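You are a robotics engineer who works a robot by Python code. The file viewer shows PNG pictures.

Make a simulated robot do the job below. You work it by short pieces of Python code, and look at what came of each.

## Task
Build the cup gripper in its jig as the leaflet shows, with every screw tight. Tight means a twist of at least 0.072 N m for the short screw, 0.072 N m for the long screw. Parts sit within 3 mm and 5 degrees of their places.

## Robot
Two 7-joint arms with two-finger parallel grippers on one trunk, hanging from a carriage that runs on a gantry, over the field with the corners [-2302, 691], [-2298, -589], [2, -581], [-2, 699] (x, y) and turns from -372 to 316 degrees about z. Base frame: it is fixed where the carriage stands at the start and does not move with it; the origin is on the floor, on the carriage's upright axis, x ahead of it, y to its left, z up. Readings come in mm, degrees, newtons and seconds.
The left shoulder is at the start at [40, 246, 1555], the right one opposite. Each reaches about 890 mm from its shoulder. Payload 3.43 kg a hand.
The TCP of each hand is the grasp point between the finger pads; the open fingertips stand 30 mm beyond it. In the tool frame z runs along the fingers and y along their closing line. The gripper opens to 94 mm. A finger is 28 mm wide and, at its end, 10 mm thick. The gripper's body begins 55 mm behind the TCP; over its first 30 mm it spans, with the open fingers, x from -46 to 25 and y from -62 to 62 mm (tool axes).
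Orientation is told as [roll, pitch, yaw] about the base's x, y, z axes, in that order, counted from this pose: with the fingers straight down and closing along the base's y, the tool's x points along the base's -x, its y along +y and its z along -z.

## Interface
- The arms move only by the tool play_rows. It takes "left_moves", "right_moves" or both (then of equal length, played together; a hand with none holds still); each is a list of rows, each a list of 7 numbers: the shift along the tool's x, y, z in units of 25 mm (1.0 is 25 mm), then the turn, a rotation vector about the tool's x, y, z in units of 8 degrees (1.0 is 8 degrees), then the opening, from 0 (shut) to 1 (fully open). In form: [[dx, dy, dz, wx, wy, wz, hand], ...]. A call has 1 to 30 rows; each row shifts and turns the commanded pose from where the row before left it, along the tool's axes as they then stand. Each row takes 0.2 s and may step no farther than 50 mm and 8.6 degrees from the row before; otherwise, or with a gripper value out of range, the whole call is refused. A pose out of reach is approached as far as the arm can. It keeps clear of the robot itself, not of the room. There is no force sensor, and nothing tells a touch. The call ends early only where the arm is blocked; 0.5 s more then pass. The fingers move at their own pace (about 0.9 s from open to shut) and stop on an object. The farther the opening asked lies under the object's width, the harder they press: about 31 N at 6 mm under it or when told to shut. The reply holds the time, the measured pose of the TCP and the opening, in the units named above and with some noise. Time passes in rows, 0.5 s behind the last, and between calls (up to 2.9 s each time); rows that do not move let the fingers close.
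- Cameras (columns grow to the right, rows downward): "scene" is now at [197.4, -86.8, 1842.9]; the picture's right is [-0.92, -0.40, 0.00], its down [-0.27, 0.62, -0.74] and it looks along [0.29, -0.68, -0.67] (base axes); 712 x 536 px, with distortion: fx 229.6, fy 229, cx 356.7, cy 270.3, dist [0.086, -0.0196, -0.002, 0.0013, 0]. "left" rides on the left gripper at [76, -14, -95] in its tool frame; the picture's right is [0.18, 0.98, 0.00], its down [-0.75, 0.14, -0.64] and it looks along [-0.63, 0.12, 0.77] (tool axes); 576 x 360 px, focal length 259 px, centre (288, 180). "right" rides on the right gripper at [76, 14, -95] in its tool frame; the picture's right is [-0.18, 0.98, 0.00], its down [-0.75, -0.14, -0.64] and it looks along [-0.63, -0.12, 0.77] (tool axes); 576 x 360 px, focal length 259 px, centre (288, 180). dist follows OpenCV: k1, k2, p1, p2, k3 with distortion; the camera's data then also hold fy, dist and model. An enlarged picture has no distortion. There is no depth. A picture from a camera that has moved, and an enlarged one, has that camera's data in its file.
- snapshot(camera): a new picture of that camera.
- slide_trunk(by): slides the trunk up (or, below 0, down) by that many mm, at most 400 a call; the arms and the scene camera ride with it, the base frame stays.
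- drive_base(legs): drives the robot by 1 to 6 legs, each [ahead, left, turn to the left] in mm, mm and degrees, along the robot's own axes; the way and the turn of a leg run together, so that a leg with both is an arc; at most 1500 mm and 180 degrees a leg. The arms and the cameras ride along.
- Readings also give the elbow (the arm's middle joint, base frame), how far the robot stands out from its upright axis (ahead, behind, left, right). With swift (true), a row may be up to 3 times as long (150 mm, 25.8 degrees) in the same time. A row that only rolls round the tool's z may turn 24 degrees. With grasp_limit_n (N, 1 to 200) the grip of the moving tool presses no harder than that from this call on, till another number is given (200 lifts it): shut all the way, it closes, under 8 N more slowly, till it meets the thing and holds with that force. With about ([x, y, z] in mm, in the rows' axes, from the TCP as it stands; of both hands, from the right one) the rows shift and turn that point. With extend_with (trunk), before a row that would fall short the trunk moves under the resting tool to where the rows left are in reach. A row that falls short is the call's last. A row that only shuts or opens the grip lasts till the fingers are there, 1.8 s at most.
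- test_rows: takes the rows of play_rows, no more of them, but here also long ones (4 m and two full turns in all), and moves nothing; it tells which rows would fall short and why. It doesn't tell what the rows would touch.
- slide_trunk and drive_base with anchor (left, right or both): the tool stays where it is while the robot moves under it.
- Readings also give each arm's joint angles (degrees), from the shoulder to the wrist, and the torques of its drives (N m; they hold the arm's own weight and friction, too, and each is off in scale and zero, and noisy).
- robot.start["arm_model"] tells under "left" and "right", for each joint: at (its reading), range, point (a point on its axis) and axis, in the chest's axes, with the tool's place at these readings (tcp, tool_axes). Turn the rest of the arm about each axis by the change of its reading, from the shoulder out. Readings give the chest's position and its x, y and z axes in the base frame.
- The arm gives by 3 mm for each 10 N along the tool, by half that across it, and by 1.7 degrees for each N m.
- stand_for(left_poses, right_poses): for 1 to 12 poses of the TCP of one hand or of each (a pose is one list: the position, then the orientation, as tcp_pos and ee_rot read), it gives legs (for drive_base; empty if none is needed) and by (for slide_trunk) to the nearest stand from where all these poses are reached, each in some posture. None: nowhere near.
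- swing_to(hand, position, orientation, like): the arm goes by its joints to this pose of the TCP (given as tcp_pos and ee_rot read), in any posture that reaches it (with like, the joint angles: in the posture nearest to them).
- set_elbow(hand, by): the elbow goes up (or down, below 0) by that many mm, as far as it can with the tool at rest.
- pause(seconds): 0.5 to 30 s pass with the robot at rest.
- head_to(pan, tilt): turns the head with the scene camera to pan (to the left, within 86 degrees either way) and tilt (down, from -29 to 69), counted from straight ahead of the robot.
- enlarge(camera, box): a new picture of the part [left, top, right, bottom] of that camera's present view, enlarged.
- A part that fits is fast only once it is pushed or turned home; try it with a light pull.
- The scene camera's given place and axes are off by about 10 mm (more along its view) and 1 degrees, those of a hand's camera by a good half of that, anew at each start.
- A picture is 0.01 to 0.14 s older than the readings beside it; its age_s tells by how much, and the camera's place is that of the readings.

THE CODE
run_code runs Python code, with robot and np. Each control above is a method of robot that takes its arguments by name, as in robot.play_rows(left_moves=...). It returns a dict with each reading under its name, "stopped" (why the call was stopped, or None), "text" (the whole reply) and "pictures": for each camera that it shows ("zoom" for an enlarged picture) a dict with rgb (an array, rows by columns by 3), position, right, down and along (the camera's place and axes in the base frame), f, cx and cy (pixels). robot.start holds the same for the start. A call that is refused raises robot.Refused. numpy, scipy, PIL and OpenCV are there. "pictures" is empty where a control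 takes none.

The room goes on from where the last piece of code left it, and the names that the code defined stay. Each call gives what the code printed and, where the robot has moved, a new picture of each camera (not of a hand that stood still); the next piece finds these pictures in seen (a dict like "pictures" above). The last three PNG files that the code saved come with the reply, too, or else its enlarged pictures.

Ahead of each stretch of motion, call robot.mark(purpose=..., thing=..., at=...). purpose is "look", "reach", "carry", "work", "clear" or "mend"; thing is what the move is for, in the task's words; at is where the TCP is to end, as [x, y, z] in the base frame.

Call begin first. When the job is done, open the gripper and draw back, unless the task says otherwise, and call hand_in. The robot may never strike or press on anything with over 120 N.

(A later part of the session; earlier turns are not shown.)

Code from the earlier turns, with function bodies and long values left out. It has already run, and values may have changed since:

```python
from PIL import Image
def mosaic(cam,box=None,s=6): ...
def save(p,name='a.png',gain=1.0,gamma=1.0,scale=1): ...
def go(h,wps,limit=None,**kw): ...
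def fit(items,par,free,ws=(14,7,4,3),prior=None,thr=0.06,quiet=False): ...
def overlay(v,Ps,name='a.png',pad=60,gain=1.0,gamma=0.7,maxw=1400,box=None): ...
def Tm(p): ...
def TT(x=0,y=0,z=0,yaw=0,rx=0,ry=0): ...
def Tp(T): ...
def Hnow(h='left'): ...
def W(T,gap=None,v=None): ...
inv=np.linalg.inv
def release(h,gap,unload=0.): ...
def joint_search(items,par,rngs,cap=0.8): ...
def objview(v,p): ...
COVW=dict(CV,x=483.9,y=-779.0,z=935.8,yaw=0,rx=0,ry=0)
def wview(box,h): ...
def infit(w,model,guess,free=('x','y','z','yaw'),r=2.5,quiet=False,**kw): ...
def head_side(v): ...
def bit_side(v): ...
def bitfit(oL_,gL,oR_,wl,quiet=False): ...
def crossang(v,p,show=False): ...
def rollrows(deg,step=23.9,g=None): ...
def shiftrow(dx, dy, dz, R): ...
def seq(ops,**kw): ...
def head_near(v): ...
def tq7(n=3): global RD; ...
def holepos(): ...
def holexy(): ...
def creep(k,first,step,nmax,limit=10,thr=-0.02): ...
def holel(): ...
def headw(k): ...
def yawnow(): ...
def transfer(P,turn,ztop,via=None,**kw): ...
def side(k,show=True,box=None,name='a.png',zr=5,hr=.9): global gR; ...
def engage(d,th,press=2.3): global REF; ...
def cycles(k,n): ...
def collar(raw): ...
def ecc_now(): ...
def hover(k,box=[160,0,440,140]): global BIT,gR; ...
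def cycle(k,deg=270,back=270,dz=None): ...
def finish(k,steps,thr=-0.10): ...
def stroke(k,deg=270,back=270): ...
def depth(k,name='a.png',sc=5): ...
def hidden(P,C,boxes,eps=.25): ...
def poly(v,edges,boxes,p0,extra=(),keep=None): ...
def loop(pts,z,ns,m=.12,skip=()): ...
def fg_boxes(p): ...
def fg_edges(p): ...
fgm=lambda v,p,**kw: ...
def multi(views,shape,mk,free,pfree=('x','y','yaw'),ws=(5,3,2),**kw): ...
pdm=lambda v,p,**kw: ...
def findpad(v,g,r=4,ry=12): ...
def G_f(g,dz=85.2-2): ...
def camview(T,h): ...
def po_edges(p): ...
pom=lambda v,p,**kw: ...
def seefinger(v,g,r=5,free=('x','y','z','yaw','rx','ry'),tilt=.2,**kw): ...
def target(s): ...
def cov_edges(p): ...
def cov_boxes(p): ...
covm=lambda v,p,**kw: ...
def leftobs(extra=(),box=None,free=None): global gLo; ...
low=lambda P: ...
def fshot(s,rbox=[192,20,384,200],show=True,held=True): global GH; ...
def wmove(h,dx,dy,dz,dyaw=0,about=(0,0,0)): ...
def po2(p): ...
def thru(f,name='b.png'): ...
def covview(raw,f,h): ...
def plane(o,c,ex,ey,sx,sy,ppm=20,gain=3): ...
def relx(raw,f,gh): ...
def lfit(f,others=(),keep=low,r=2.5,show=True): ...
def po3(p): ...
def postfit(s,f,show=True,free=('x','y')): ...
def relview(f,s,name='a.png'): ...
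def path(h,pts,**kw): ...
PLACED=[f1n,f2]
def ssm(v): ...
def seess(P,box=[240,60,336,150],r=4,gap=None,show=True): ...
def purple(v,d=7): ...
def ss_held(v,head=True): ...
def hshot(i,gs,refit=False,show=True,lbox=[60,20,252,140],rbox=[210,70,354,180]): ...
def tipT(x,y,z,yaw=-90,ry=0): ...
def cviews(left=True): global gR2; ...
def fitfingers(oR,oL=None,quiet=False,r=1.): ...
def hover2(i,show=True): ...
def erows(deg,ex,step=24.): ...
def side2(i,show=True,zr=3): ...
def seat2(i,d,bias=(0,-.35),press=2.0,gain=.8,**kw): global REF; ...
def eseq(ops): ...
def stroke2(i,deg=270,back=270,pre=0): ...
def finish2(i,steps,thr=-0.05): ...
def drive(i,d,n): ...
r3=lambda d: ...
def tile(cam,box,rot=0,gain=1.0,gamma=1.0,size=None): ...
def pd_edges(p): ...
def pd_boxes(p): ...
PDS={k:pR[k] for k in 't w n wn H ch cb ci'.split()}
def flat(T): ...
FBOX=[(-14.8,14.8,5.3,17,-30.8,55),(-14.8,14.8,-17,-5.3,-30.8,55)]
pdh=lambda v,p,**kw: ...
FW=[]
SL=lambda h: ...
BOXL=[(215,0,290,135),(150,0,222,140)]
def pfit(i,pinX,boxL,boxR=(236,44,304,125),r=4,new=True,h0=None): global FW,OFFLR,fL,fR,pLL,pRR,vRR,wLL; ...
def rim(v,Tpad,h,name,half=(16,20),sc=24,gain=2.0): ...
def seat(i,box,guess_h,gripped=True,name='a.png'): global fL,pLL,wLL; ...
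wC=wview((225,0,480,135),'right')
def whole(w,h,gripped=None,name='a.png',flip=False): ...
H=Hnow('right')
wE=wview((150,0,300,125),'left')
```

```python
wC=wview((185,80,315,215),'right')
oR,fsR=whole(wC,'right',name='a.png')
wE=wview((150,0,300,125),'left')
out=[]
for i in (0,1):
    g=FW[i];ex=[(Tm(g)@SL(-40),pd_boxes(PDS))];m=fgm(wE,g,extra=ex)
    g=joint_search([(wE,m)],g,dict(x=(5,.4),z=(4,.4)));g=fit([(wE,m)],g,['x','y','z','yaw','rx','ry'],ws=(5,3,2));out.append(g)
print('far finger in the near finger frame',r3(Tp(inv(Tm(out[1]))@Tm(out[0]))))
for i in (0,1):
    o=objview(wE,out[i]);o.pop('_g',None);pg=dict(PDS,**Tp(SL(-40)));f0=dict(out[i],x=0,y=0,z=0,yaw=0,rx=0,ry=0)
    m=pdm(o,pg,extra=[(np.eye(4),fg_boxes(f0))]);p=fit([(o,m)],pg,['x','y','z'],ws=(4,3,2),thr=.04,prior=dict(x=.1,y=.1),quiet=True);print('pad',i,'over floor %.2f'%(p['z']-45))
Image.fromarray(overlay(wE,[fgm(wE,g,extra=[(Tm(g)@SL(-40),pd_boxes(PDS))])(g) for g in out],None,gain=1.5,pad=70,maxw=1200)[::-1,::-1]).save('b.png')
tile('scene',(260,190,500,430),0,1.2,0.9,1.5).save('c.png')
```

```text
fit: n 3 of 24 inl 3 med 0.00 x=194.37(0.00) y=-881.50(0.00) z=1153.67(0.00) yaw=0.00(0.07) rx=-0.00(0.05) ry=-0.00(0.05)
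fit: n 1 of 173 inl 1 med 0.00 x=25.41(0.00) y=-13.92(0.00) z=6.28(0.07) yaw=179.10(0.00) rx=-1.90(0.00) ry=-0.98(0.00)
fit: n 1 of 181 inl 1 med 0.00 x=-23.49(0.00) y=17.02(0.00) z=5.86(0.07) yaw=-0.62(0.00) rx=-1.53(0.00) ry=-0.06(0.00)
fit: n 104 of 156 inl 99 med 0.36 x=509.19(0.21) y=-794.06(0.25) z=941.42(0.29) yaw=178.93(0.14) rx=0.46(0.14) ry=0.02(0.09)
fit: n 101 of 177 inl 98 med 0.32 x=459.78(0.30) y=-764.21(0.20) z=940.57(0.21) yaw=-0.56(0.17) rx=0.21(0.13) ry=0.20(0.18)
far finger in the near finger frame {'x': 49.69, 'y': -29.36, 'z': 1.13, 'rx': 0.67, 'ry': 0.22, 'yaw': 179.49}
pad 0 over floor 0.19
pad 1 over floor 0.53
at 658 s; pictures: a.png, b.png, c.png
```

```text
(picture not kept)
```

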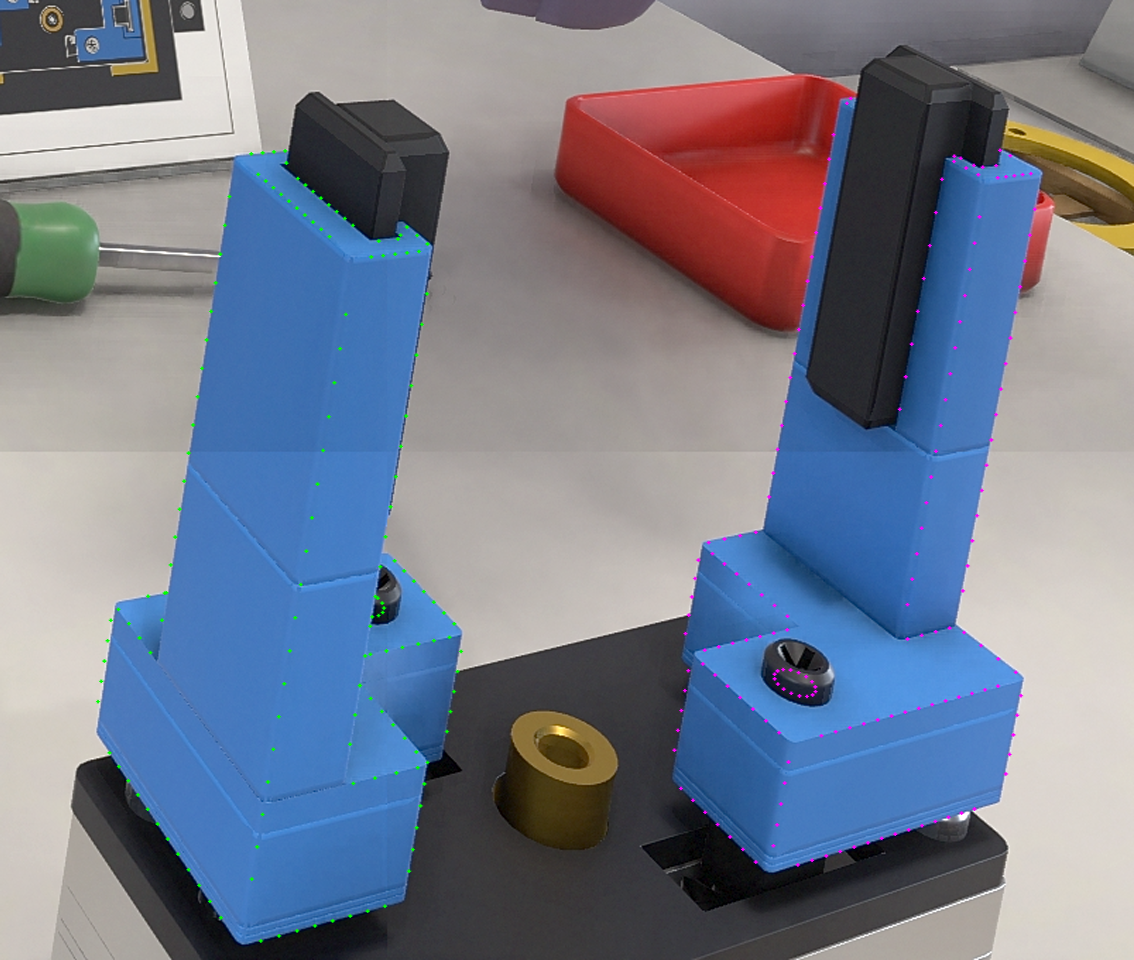

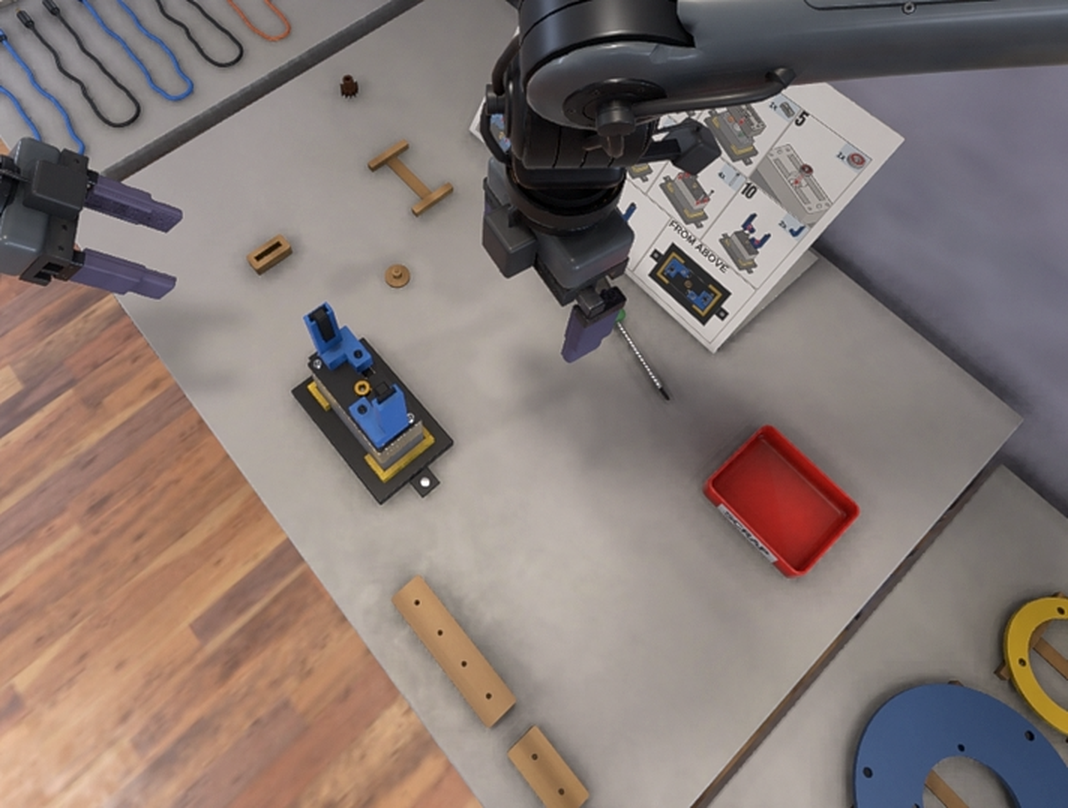

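```python
FB0=FBOX;FBOX=[(-14.8,14.8,46,60,-30.8,55),(-14.8,14.8,-60,-46,-30.8,55)]
oR,fsR=whole(wC,'right',name='a.png');FBOX=FB0
wl=mosaic('left',(255,70,450,222),s=6);Image.fromarray(np.clip(255*(wl['rgb']/255.*1.4)**.8,0,255).astype(np.uint8)[::-1,::-1]).save('b.png')
tile('scene',(315,195,365,285),0,1.3,0.9,1.5).save('c.png')
```

```text
fit: n 97 of 107 inl 97 med 0.07 x=481.98(0.16) y=-779.61(0.34) z=933.21(0.68) yaw=-0.01(0.05) rx=-0.00(0.05) ry=0.00(0.05)
fit: n 85 of 164 inl 84 med 0.21 x=24.22(0.10) y=-15.34(0.10) z=6.28(0.07) yaw=178.37(0.21) rx=0.67(0.17) ry=-0.36(0.20)
fit: n 72 of 171 inl 70 med 0.28 x=-24.26(0.13) y=15.39(0.15) z=5.86(0.07) yaw=-0.20(0.23) rx=-0.12(0.12) ry=0.37(0.09)
at 658 s; pictures: a.png, b.png, c.png
```

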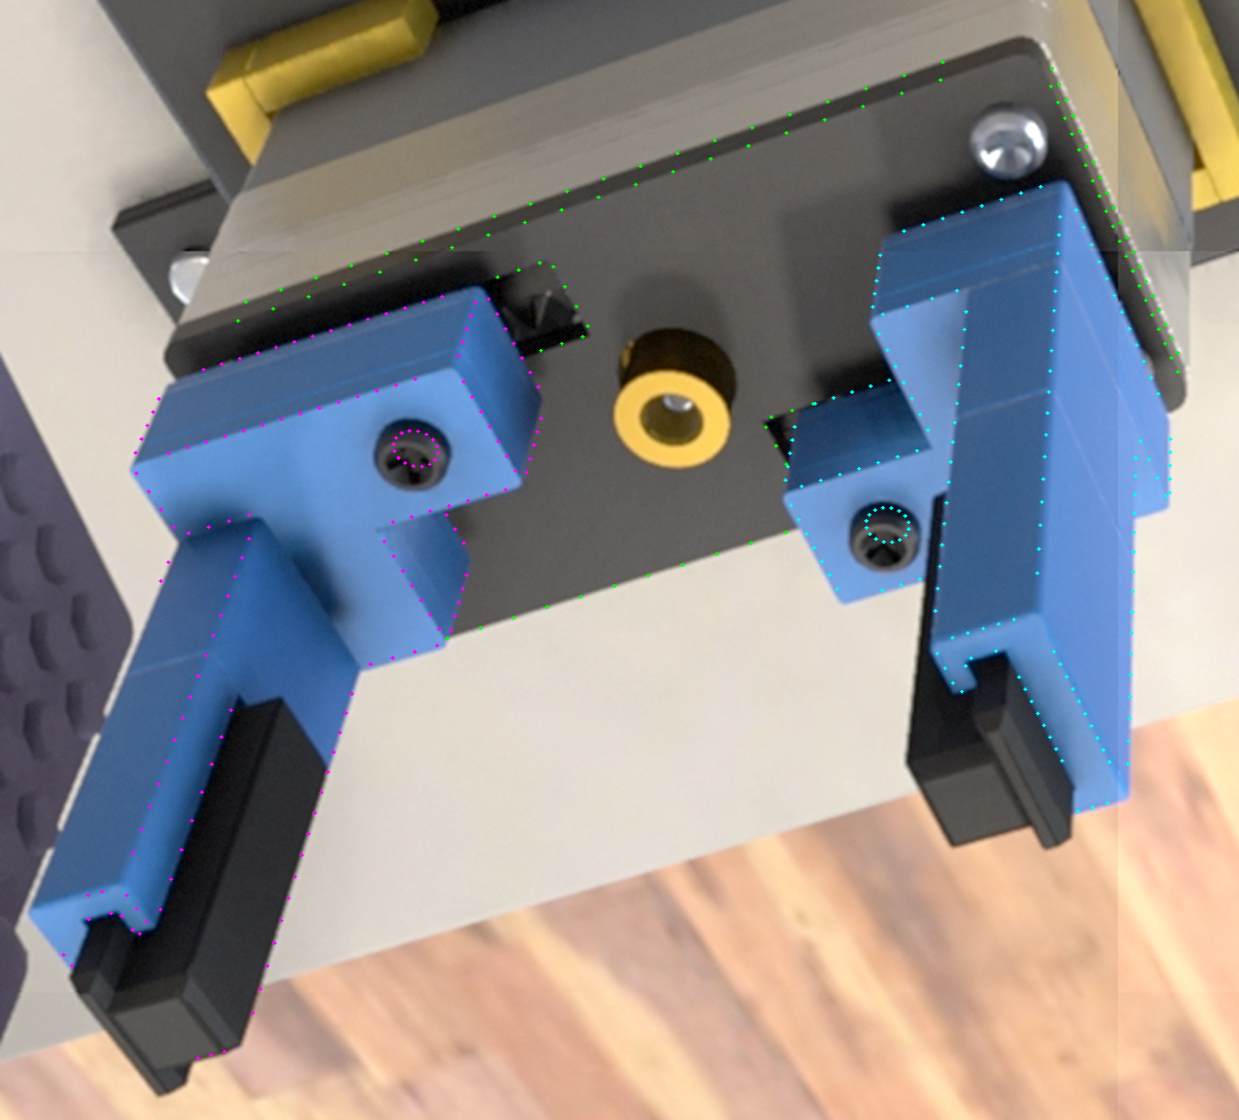

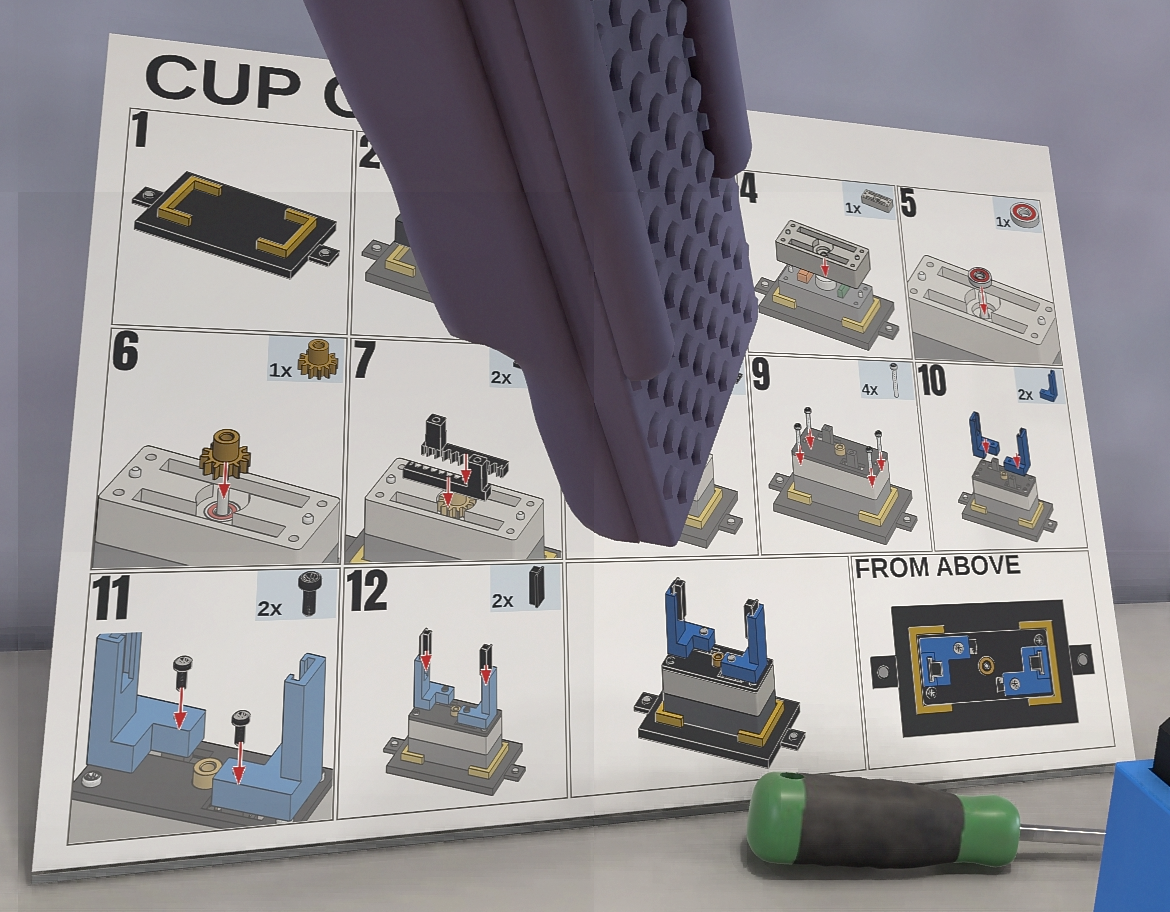

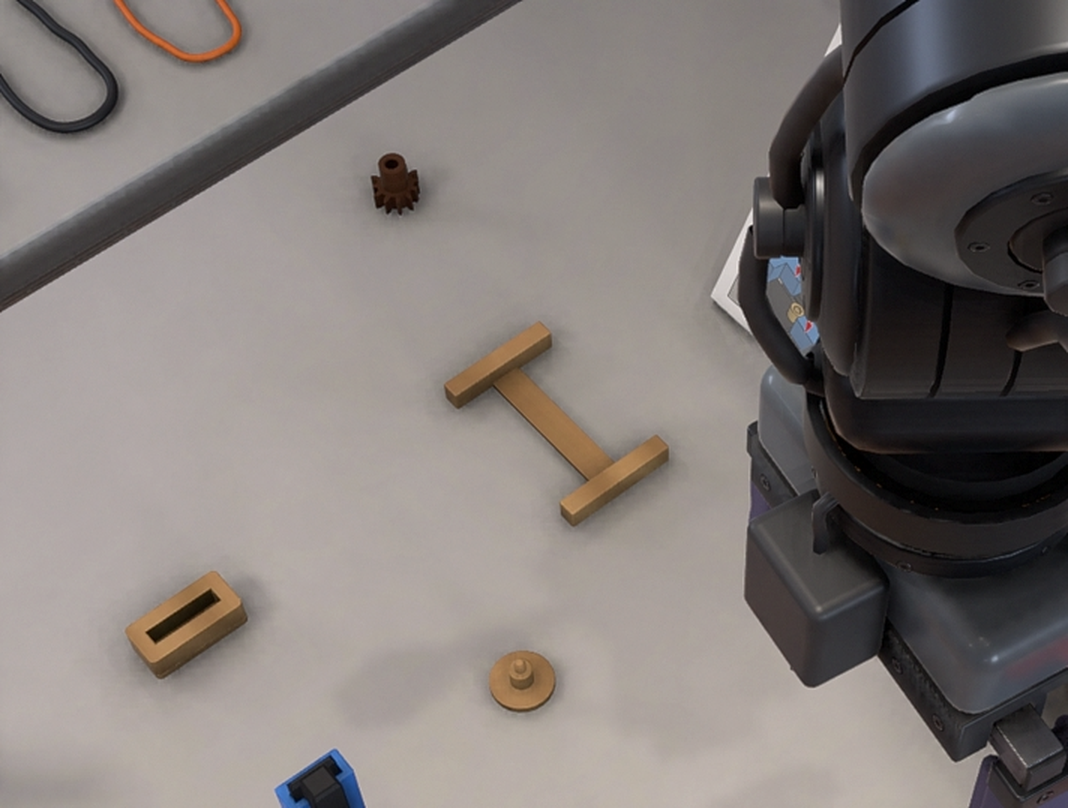

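```python
T=TT(650,-610,1190,-125,0,-40)
robot.mark(purpose='clear',thing='cup gripper',at=[650,-610,1190])
go('left',[W(T,94,25)])
tile('scene',(270,220,480,378),0,1.2,0.9,1.5).save('a.png')
```

```text
t 659.5 left tcp [648.0, -608.5, 1190.6] [0.3, -40.3, -125.2] gap 93.9 q [102.8, 31.3, -121.1, 60.0, -53.6, 59.1, 29.8] chestz 1412.2 stopped None
at 660 s; pictures: scene, left, a.png
```

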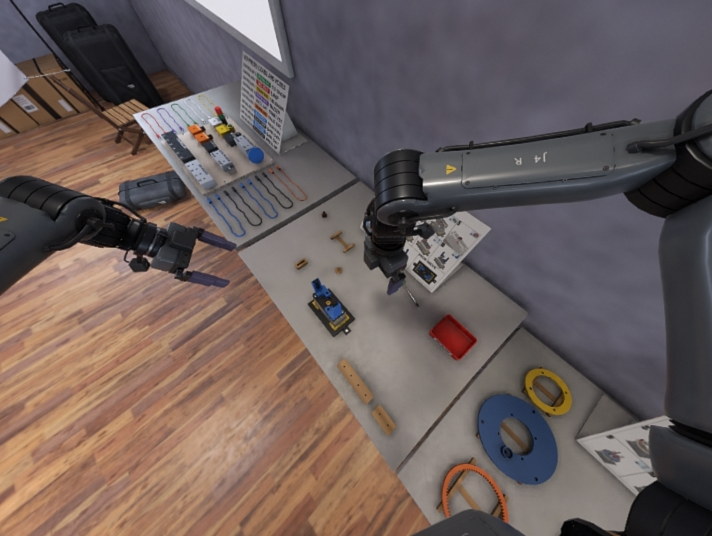

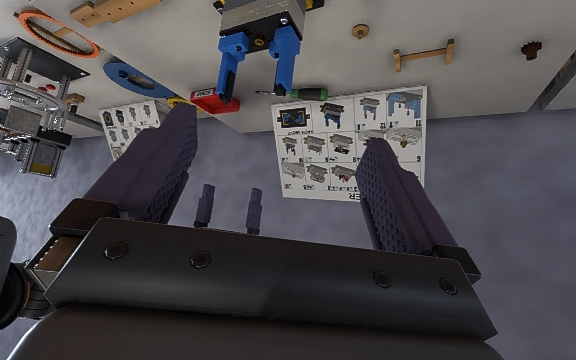

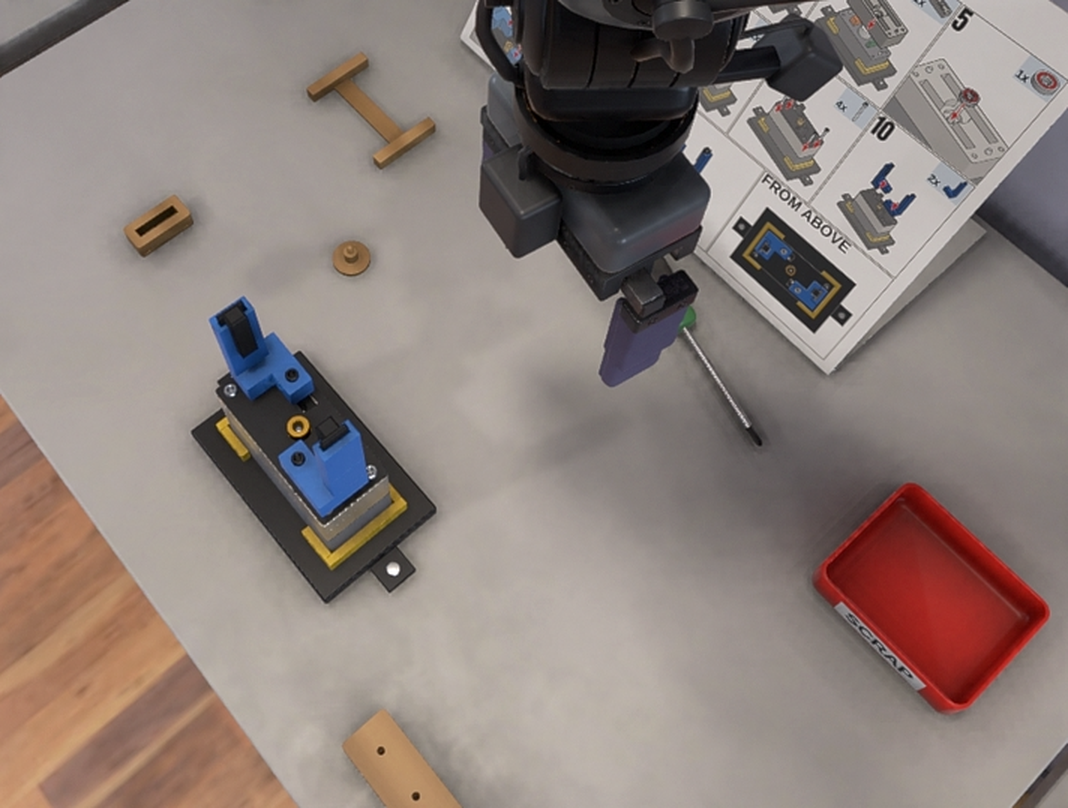

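Request:
hand_in()

```text
Handed in.
```

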